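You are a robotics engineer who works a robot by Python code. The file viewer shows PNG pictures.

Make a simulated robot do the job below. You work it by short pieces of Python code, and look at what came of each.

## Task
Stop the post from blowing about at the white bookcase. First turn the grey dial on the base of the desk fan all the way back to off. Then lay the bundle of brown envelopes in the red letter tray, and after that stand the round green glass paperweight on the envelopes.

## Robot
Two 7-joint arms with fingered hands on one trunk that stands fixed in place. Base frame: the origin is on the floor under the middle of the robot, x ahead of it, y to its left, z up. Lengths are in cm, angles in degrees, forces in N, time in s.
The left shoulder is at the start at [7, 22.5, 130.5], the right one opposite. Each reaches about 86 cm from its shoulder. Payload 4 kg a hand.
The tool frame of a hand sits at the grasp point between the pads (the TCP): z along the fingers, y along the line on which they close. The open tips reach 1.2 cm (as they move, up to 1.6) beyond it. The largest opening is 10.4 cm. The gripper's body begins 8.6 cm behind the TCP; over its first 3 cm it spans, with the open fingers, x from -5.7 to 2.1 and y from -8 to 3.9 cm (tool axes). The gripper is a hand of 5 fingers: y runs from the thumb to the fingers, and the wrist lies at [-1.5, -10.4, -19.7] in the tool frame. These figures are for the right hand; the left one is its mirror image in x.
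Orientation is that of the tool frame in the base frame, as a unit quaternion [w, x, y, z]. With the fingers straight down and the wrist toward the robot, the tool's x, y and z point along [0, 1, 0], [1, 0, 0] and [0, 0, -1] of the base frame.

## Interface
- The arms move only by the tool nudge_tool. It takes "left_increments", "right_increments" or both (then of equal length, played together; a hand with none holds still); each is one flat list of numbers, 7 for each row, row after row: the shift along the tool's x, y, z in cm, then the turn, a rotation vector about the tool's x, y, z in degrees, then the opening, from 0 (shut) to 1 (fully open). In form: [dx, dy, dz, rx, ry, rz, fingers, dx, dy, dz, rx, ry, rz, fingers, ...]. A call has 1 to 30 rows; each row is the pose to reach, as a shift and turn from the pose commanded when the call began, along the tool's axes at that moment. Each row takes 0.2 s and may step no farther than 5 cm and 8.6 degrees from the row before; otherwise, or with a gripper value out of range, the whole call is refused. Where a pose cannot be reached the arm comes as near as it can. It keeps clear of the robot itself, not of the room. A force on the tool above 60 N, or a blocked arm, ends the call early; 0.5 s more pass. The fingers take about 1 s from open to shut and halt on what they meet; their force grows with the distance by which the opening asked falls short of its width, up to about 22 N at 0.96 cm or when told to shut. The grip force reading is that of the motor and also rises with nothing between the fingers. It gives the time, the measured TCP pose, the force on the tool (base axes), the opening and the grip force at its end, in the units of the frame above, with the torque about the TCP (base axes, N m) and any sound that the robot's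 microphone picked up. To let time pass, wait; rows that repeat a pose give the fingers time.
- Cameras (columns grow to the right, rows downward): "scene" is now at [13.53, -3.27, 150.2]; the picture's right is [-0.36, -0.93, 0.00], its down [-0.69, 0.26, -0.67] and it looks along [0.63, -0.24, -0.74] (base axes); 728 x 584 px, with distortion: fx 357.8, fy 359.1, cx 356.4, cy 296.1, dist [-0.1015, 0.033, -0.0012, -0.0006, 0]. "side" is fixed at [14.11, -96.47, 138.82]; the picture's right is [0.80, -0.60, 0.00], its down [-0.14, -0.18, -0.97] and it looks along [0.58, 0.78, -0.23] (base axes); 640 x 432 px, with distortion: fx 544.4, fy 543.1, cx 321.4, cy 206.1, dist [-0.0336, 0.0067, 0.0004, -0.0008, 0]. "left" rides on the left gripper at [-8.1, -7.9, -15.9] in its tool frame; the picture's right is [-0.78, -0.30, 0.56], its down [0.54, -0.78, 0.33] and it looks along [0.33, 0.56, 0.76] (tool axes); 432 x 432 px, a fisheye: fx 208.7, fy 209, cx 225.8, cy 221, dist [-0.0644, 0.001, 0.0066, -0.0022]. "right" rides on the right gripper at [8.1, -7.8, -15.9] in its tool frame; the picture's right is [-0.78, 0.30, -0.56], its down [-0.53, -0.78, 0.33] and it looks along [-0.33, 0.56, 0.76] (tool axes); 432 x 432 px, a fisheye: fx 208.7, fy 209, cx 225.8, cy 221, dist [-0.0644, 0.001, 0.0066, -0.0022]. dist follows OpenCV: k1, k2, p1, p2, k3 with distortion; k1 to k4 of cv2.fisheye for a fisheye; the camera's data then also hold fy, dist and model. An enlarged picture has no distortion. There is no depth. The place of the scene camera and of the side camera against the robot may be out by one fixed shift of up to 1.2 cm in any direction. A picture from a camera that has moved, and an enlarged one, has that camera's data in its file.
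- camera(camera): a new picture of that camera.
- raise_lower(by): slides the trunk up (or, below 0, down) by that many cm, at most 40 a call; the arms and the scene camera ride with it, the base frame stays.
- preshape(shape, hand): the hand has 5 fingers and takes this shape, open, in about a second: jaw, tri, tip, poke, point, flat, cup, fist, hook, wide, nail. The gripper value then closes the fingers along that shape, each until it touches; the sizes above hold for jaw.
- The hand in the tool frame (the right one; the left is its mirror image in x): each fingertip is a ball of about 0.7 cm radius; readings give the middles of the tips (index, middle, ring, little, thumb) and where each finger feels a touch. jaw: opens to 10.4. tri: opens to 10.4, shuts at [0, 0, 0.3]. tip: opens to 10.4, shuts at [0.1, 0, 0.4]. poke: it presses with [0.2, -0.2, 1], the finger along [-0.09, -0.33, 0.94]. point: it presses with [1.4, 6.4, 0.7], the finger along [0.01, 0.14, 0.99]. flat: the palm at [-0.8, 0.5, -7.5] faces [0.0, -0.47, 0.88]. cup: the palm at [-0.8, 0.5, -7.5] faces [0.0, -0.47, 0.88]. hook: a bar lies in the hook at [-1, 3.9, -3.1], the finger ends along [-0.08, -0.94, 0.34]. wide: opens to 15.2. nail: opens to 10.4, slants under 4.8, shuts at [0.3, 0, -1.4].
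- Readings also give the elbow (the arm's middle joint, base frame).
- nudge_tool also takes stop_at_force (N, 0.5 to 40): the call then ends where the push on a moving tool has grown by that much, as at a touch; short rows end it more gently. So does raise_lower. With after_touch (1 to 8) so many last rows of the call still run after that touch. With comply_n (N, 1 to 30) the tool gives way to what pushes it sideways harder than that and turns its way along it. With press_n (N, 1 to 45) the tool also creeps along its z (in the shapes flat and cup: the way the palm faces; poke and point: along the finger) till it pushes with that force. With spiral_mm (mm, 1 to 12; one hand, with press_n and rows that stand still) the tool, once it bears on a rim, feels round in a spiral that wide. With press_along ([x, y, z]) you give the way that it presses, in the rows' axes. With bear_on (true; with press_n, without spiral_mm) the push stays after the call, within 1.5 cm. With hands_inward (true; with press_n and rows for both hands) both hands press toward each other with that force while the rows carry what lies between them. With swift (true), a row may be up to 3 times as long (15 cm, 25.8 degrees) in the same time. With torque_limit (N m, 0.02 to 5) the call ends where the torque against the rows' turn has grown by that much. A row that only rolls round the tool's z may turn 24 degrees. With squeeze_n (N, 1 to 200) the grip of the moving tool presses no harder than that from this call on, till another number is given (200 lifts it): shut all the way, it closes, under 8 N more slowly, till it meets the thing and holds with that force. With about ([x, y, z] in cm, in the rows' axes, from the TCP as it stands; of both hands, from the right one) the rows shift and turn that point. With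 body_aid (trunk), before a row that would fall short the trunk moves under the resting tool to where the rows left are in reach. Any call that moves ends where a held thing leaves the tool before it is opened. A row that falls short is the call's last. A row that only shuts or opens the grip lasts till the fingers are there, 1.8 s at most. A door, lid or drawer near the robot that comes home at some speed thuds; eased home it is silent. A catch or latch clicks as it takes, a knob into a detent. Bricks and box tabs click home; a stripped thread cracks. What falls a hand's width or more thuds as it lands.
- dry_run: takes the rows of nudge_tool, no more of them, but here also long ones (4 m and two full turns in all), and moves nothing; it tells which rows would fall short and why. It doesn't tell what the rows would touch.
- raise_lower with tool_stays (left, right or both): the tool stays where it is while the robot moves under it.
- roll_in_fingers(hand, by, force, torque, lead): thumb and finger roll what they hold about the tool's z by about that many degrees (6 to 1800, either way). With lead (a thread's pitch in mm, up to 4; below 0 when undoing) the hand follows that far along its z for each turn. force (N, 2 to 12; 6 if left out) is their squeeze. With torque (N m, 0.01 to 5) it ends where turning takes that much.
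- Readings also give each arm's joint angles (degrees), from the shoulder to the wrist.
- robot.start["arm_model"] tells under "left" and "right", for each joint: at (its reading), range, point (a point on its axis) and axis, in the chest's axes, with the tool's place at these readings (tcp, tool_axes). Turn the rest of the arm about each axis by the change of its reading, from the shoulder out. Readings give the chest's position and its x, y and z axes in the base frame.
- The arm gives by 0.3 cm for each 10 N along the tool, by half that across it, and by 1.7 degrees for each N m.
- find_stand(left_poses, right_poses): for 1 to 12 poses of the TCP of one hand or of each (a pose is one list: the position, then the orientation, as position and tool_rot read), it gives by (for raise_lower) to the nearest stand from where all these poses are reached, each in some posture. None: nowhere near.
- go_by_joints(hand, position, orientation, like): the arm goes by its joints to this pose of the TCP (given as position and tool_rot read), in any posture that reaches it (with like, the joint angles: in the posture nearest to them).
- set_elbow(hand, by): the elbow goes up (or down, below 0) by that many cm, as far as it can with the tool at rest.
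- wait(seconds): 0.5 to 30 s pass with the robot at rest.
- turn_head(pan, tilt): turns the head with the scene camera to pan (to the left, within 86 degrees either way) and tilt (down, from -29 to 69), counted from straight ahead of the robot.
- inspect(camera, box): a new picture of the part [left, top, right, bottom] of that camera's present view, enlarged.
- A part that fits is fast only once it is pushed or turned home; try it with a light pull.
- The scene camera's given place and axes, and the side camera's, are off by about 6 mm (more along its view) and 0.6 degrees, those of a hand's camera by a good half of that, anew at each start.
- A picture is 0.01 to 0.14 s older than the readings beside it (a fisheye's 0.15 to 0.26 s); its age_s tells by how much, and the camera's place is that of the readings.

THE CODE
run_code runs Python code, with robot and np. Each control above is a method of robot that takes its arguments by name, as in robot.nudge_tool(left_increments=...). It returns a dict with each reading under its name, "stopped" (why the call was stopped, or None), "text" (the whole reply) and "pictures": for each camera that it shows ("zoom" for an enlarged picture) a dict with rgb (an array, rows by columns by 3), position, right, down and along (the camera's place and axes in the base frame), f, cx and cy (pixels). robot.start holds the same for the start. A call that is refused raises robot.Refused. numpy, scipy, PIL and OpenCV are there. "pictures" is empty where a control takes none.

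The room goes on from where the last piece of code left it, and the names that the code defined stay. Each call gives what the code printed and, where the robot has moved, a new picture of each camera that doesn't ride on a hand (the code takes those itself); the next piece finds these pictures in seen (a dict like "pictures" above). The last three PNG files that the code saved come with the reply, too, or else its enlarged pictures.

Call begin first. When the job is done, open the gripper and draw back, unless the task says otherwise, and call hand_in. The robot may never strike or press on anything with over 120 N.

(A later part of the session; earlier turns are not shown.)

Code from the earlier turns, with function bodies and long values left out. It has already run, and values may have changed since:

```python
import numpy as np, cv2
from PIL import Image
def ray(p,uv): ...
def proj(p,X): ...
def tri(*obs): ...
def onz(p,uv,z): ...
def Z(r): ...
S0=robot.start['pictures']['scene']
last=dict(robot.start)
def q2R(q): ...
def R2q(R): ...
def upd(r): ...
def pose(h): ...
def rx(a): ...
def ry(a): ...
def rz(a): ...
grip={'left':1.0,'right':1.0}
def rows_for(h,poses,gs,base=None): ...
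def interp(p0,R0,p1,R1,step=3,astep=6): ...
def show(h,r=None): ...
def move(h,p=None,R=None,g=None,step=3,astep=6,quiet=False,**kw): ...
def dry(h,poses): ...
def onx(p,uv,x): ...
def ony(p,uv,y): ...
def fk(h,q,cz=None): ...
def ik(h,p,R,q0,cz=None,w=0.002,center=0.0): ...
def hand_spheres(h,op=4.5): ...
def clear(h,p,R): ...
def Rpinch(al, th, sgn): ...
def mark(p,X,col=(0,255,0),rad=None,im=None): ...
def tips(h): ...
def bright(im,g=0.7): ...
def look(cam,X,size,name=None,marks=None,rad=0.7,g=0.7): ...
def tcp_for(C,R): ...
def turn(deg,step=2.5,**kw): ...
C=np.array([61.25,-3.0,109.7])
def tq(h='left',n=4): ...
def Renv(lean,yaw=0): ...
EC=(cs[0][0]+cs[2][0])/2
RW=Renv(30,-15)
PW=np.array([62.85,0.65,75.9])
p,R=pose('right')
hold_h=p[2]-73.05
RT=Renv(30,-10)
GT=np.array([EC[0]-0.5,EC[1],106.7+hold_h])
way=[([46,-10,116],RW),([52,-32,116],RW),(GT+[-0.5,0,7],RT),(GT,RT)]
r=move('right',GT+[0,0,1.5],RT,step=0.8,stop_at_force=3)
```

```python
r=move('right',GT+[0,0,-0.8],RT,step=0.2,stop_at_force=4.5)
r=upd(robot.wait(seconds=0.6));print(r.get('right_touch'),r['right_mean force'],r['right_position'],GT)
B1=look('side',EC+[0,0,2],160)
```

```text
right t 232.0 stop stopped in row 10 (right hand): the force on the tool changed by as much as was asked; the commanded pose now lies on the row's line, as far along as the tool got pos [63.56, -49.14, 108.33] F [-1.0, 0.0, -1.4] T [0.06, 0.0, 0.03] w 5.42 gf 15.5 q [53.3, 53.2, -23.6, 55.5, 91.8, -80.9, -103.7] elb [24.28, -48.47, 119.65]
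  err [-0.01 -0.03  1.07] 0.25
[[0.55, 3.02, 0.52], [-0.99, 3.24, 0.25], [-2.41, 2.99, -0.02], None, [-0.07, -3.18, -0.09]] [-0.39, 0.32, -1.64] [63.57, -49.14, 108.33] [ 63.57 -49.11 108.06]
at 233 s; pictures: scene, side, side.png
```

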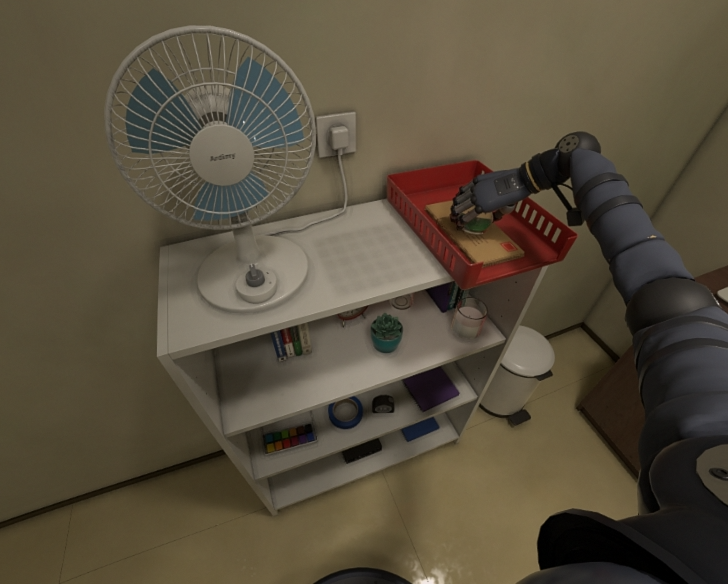

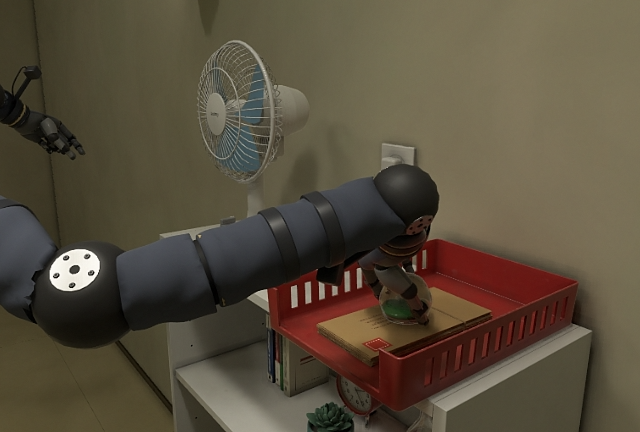

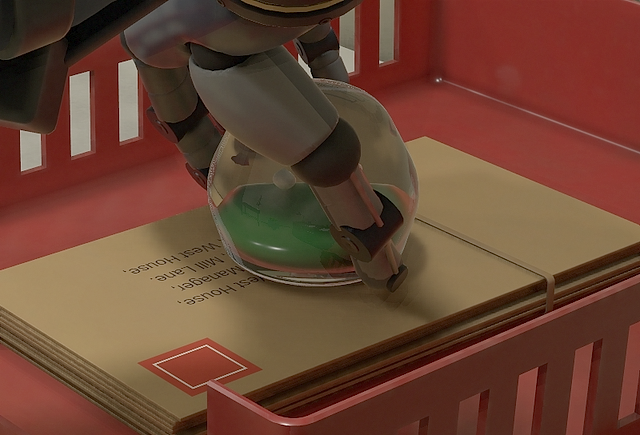

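```python
p,R=pose('right')
r=move('right',p+[0,0,-0.12],R,step=0.1)
r=upd(robot.wait(seconds=0.5));print(r['right_mean force'])
gs=list(np.linspace(0.5,0.95,10))+[0.95]*2
r=upd(robot.nudge_tool(right_increments=[float(x) for g in gs for x in (0,0,0,0,0,0,g)]));grip['right']=0.95;show('right');print(r.get('right_touch'),r['right_fingertips'])
p,R=pose('right')
r=move('right',p+[-1,0,8],R,step=1,stop_at_force=3)
if not r['stopped']:
    r=move('right',[54,-44,121],Renv(28,-25),step=2)
    r=move('right',[42,-32,122],Renv(28,-40),step=2)
r=upd(robot.wait(seconds=3))
A1=look('scene',EC,200);B1=look('side',EC+[0,0,2],300);Dz=look('scene',C,100,name='dial')
```

```text
right t 233.1 stop None pos [63.58, -49.14, 108.33] F [-1.0, 0.7, 0.1] T [0.13, 0.02, 0.0] w 5.42 gf 16.2 q [53.4, 53.2, -23.6, 55.4, 91.8, -80.9, -103.8] elb [24.61, -48.51, 120.08]
  err [0.01 0.   0.12] 0.0
[-0.65, 0.66, -0.48]
right t 237.6 stop None pos [63.59, -49.15, 108.05] F [0.7, -0.1, 0.1] T [0.0, 0.03, -0.03] w 9.53 gf 0.0 q [53.2, 53.1, -23.6, 55.2, 91.7, -80.6, -104.1] elb [24.34, -48.51, 119.66]
None [[0.65, 5.61, 0.4], [-1.09, 5.75, 0.25], [-2.65, 5.67, 0.09], [-4.32, 5.54, -1.81], [-0.08, -5.66, 0.19]]
right t 241.2 stop None pos [62.57, -49.22, 116.08] F [-1.5, -0.2, 0.5] T [0.04, -0.02, 0.0] w 9.53 gf 0.0 q [60.6, 55.2, -23.2, 59.0, 90.6, -87.8, -97.0] elb [24.98, -48.91, 122.37]
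  err [-0.02 -0.07  0.03] 0.0
right t 243.0 stop None pos [54.02, -43.83, 120.98] F [-0.5, 1.0, -0.3] T [0.02, -0.04, 0.02] w 9.53 gf 0.0 q [43.5, 73.1, -16.3, 96.5, 94.5, -76.3, -60.1] elb [15.29, -53.76, 124.21]
  err [ 0.02  0.17 -0.02] 0.27
right t 245.2 stop None pos [41.92, -32.05, 122.26] F [-1.0, -0.1, 0.2] T [0.02, 0.0, -0.01] w 9.53 gf 0.0 q [29.8, 102.5, -12.0, 137.1, 88.6, -54.0, -9.6] elb [5.38, -54.38, 137.49]
  err [-0.08 -0.05  0.26] 0.34
at 248 s; pictures: scene, side, scene.png, side.png, dial.png
```

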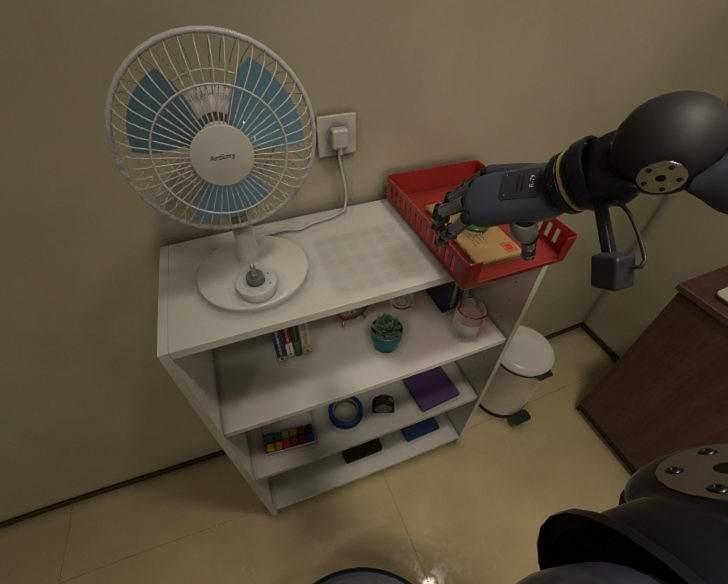

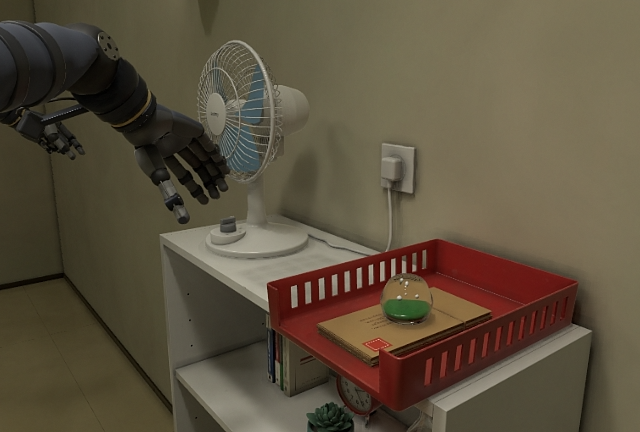

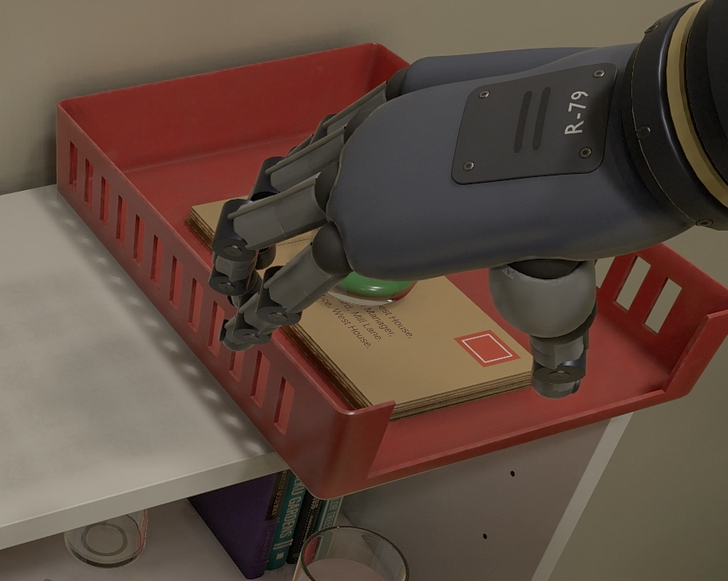

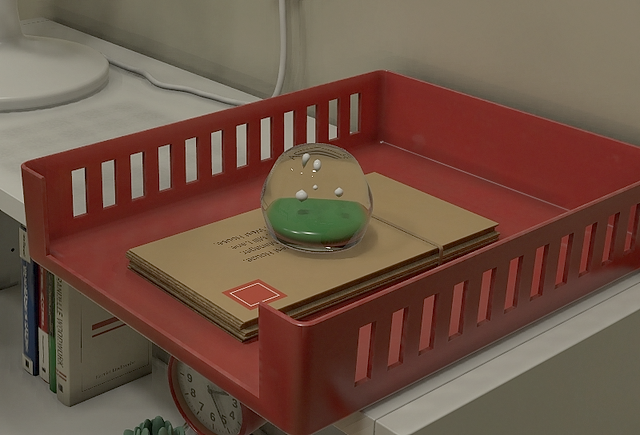

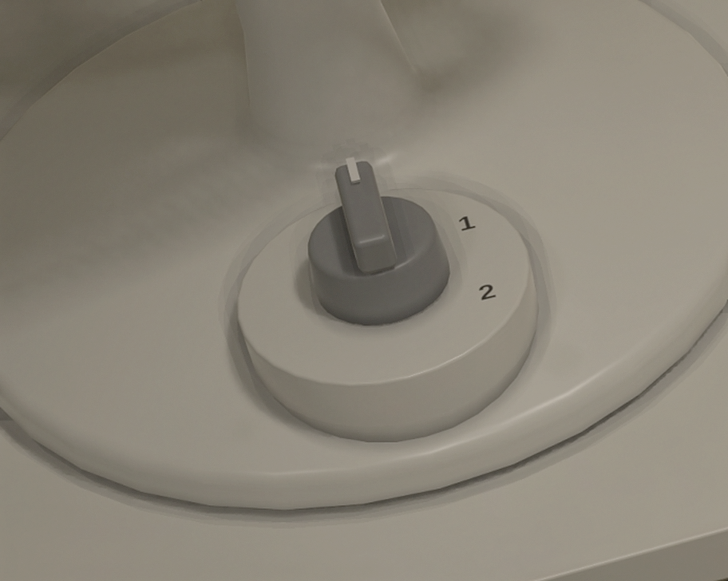

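```python
r=move('right',[36,-44,130],Renv(20,-65),g=1.0,step=2)
r=upd(robot.turn_head(pan=-21,tilt=47.7));r=upd(robot.wait(seconds=3))
s=robot.camera(camera='scene')['pictures']['scene']['rgb'];d=robot.camera(camera='side')['pictures']['side']['rgb']
Image.fromarray(np.hstack([S0['rgb'][100:510,140:600],s[100:510,140:600]])).resize((1840,820)).save('cmp.png')
A1=look('scene',EC,200)
```

```text
right t 250.1 stop None pos [35.86, -43.91, 129.73] F [0.6, -0.2, -0.6] T [0.03, -0.01, -0.01] w 9.42 gf 0.0 q [51.7, 123.0, -28.1, 125.6, 111.1, -59.9, -12.8] elb [-5.18, -50.55, 142.42]
  err [-0.14  0.09 -0.27] 0.4
at 256 s; pictures: scene, side, cmp.png, scene.png
```

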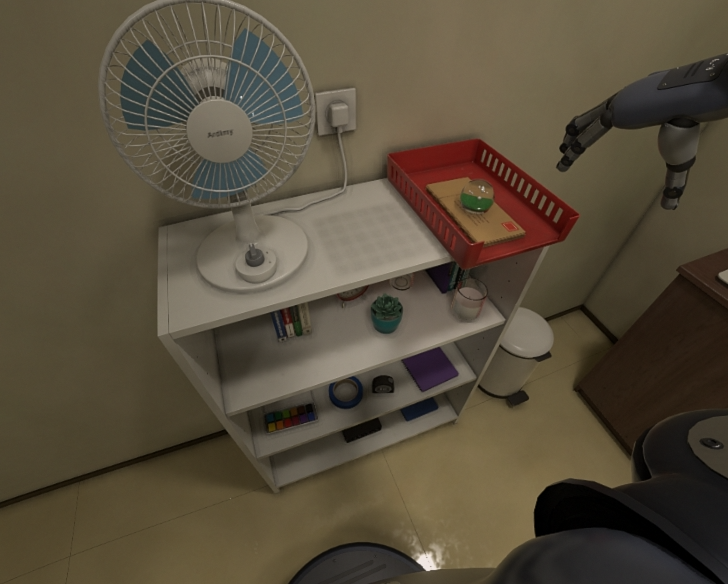

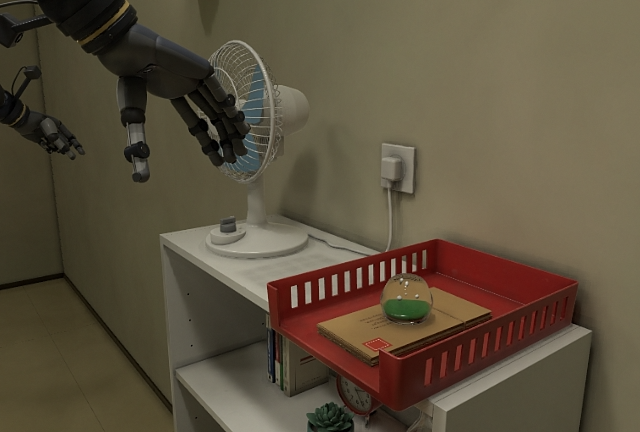

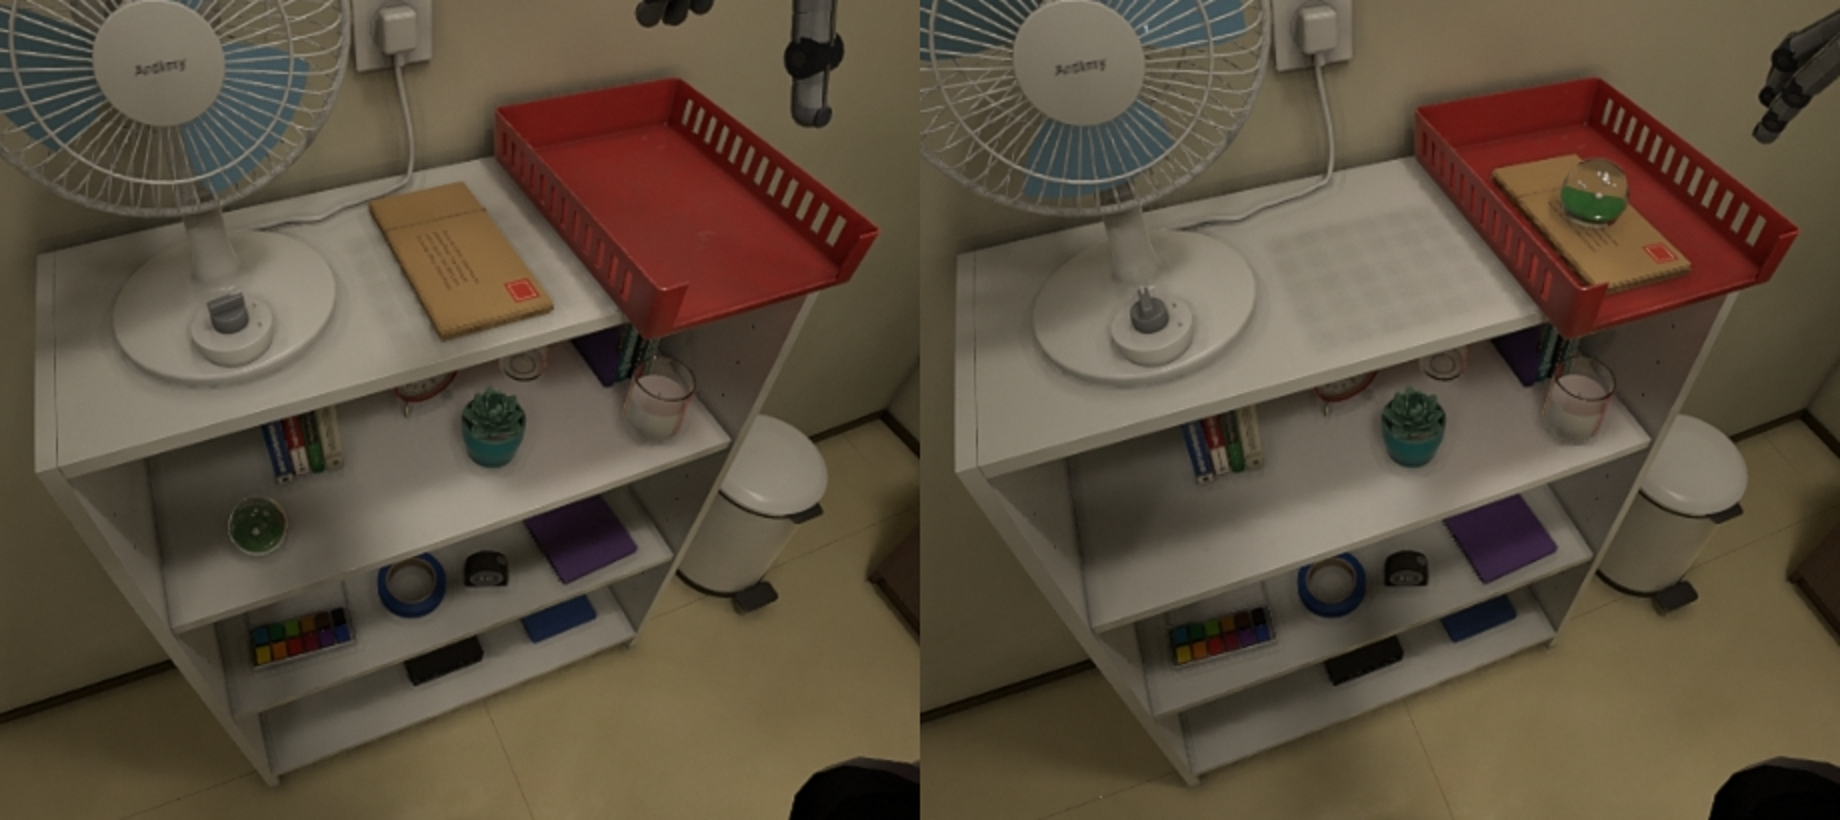

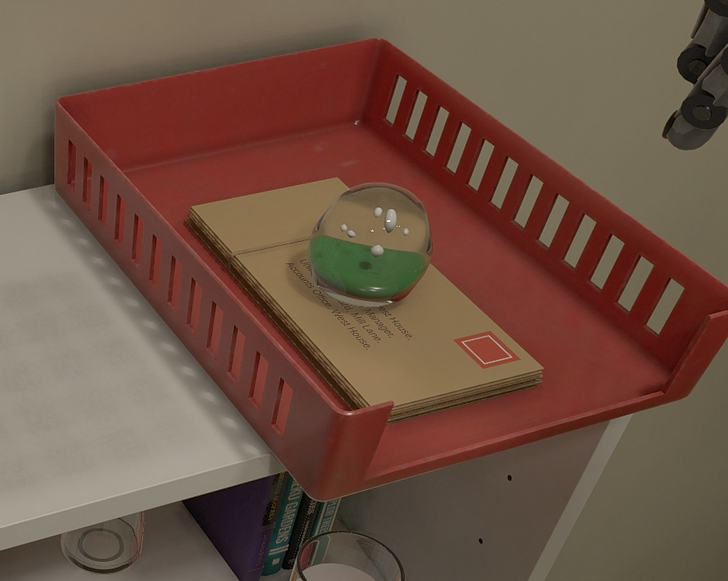

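Request:
hand_in()

```text
Handed in.
```

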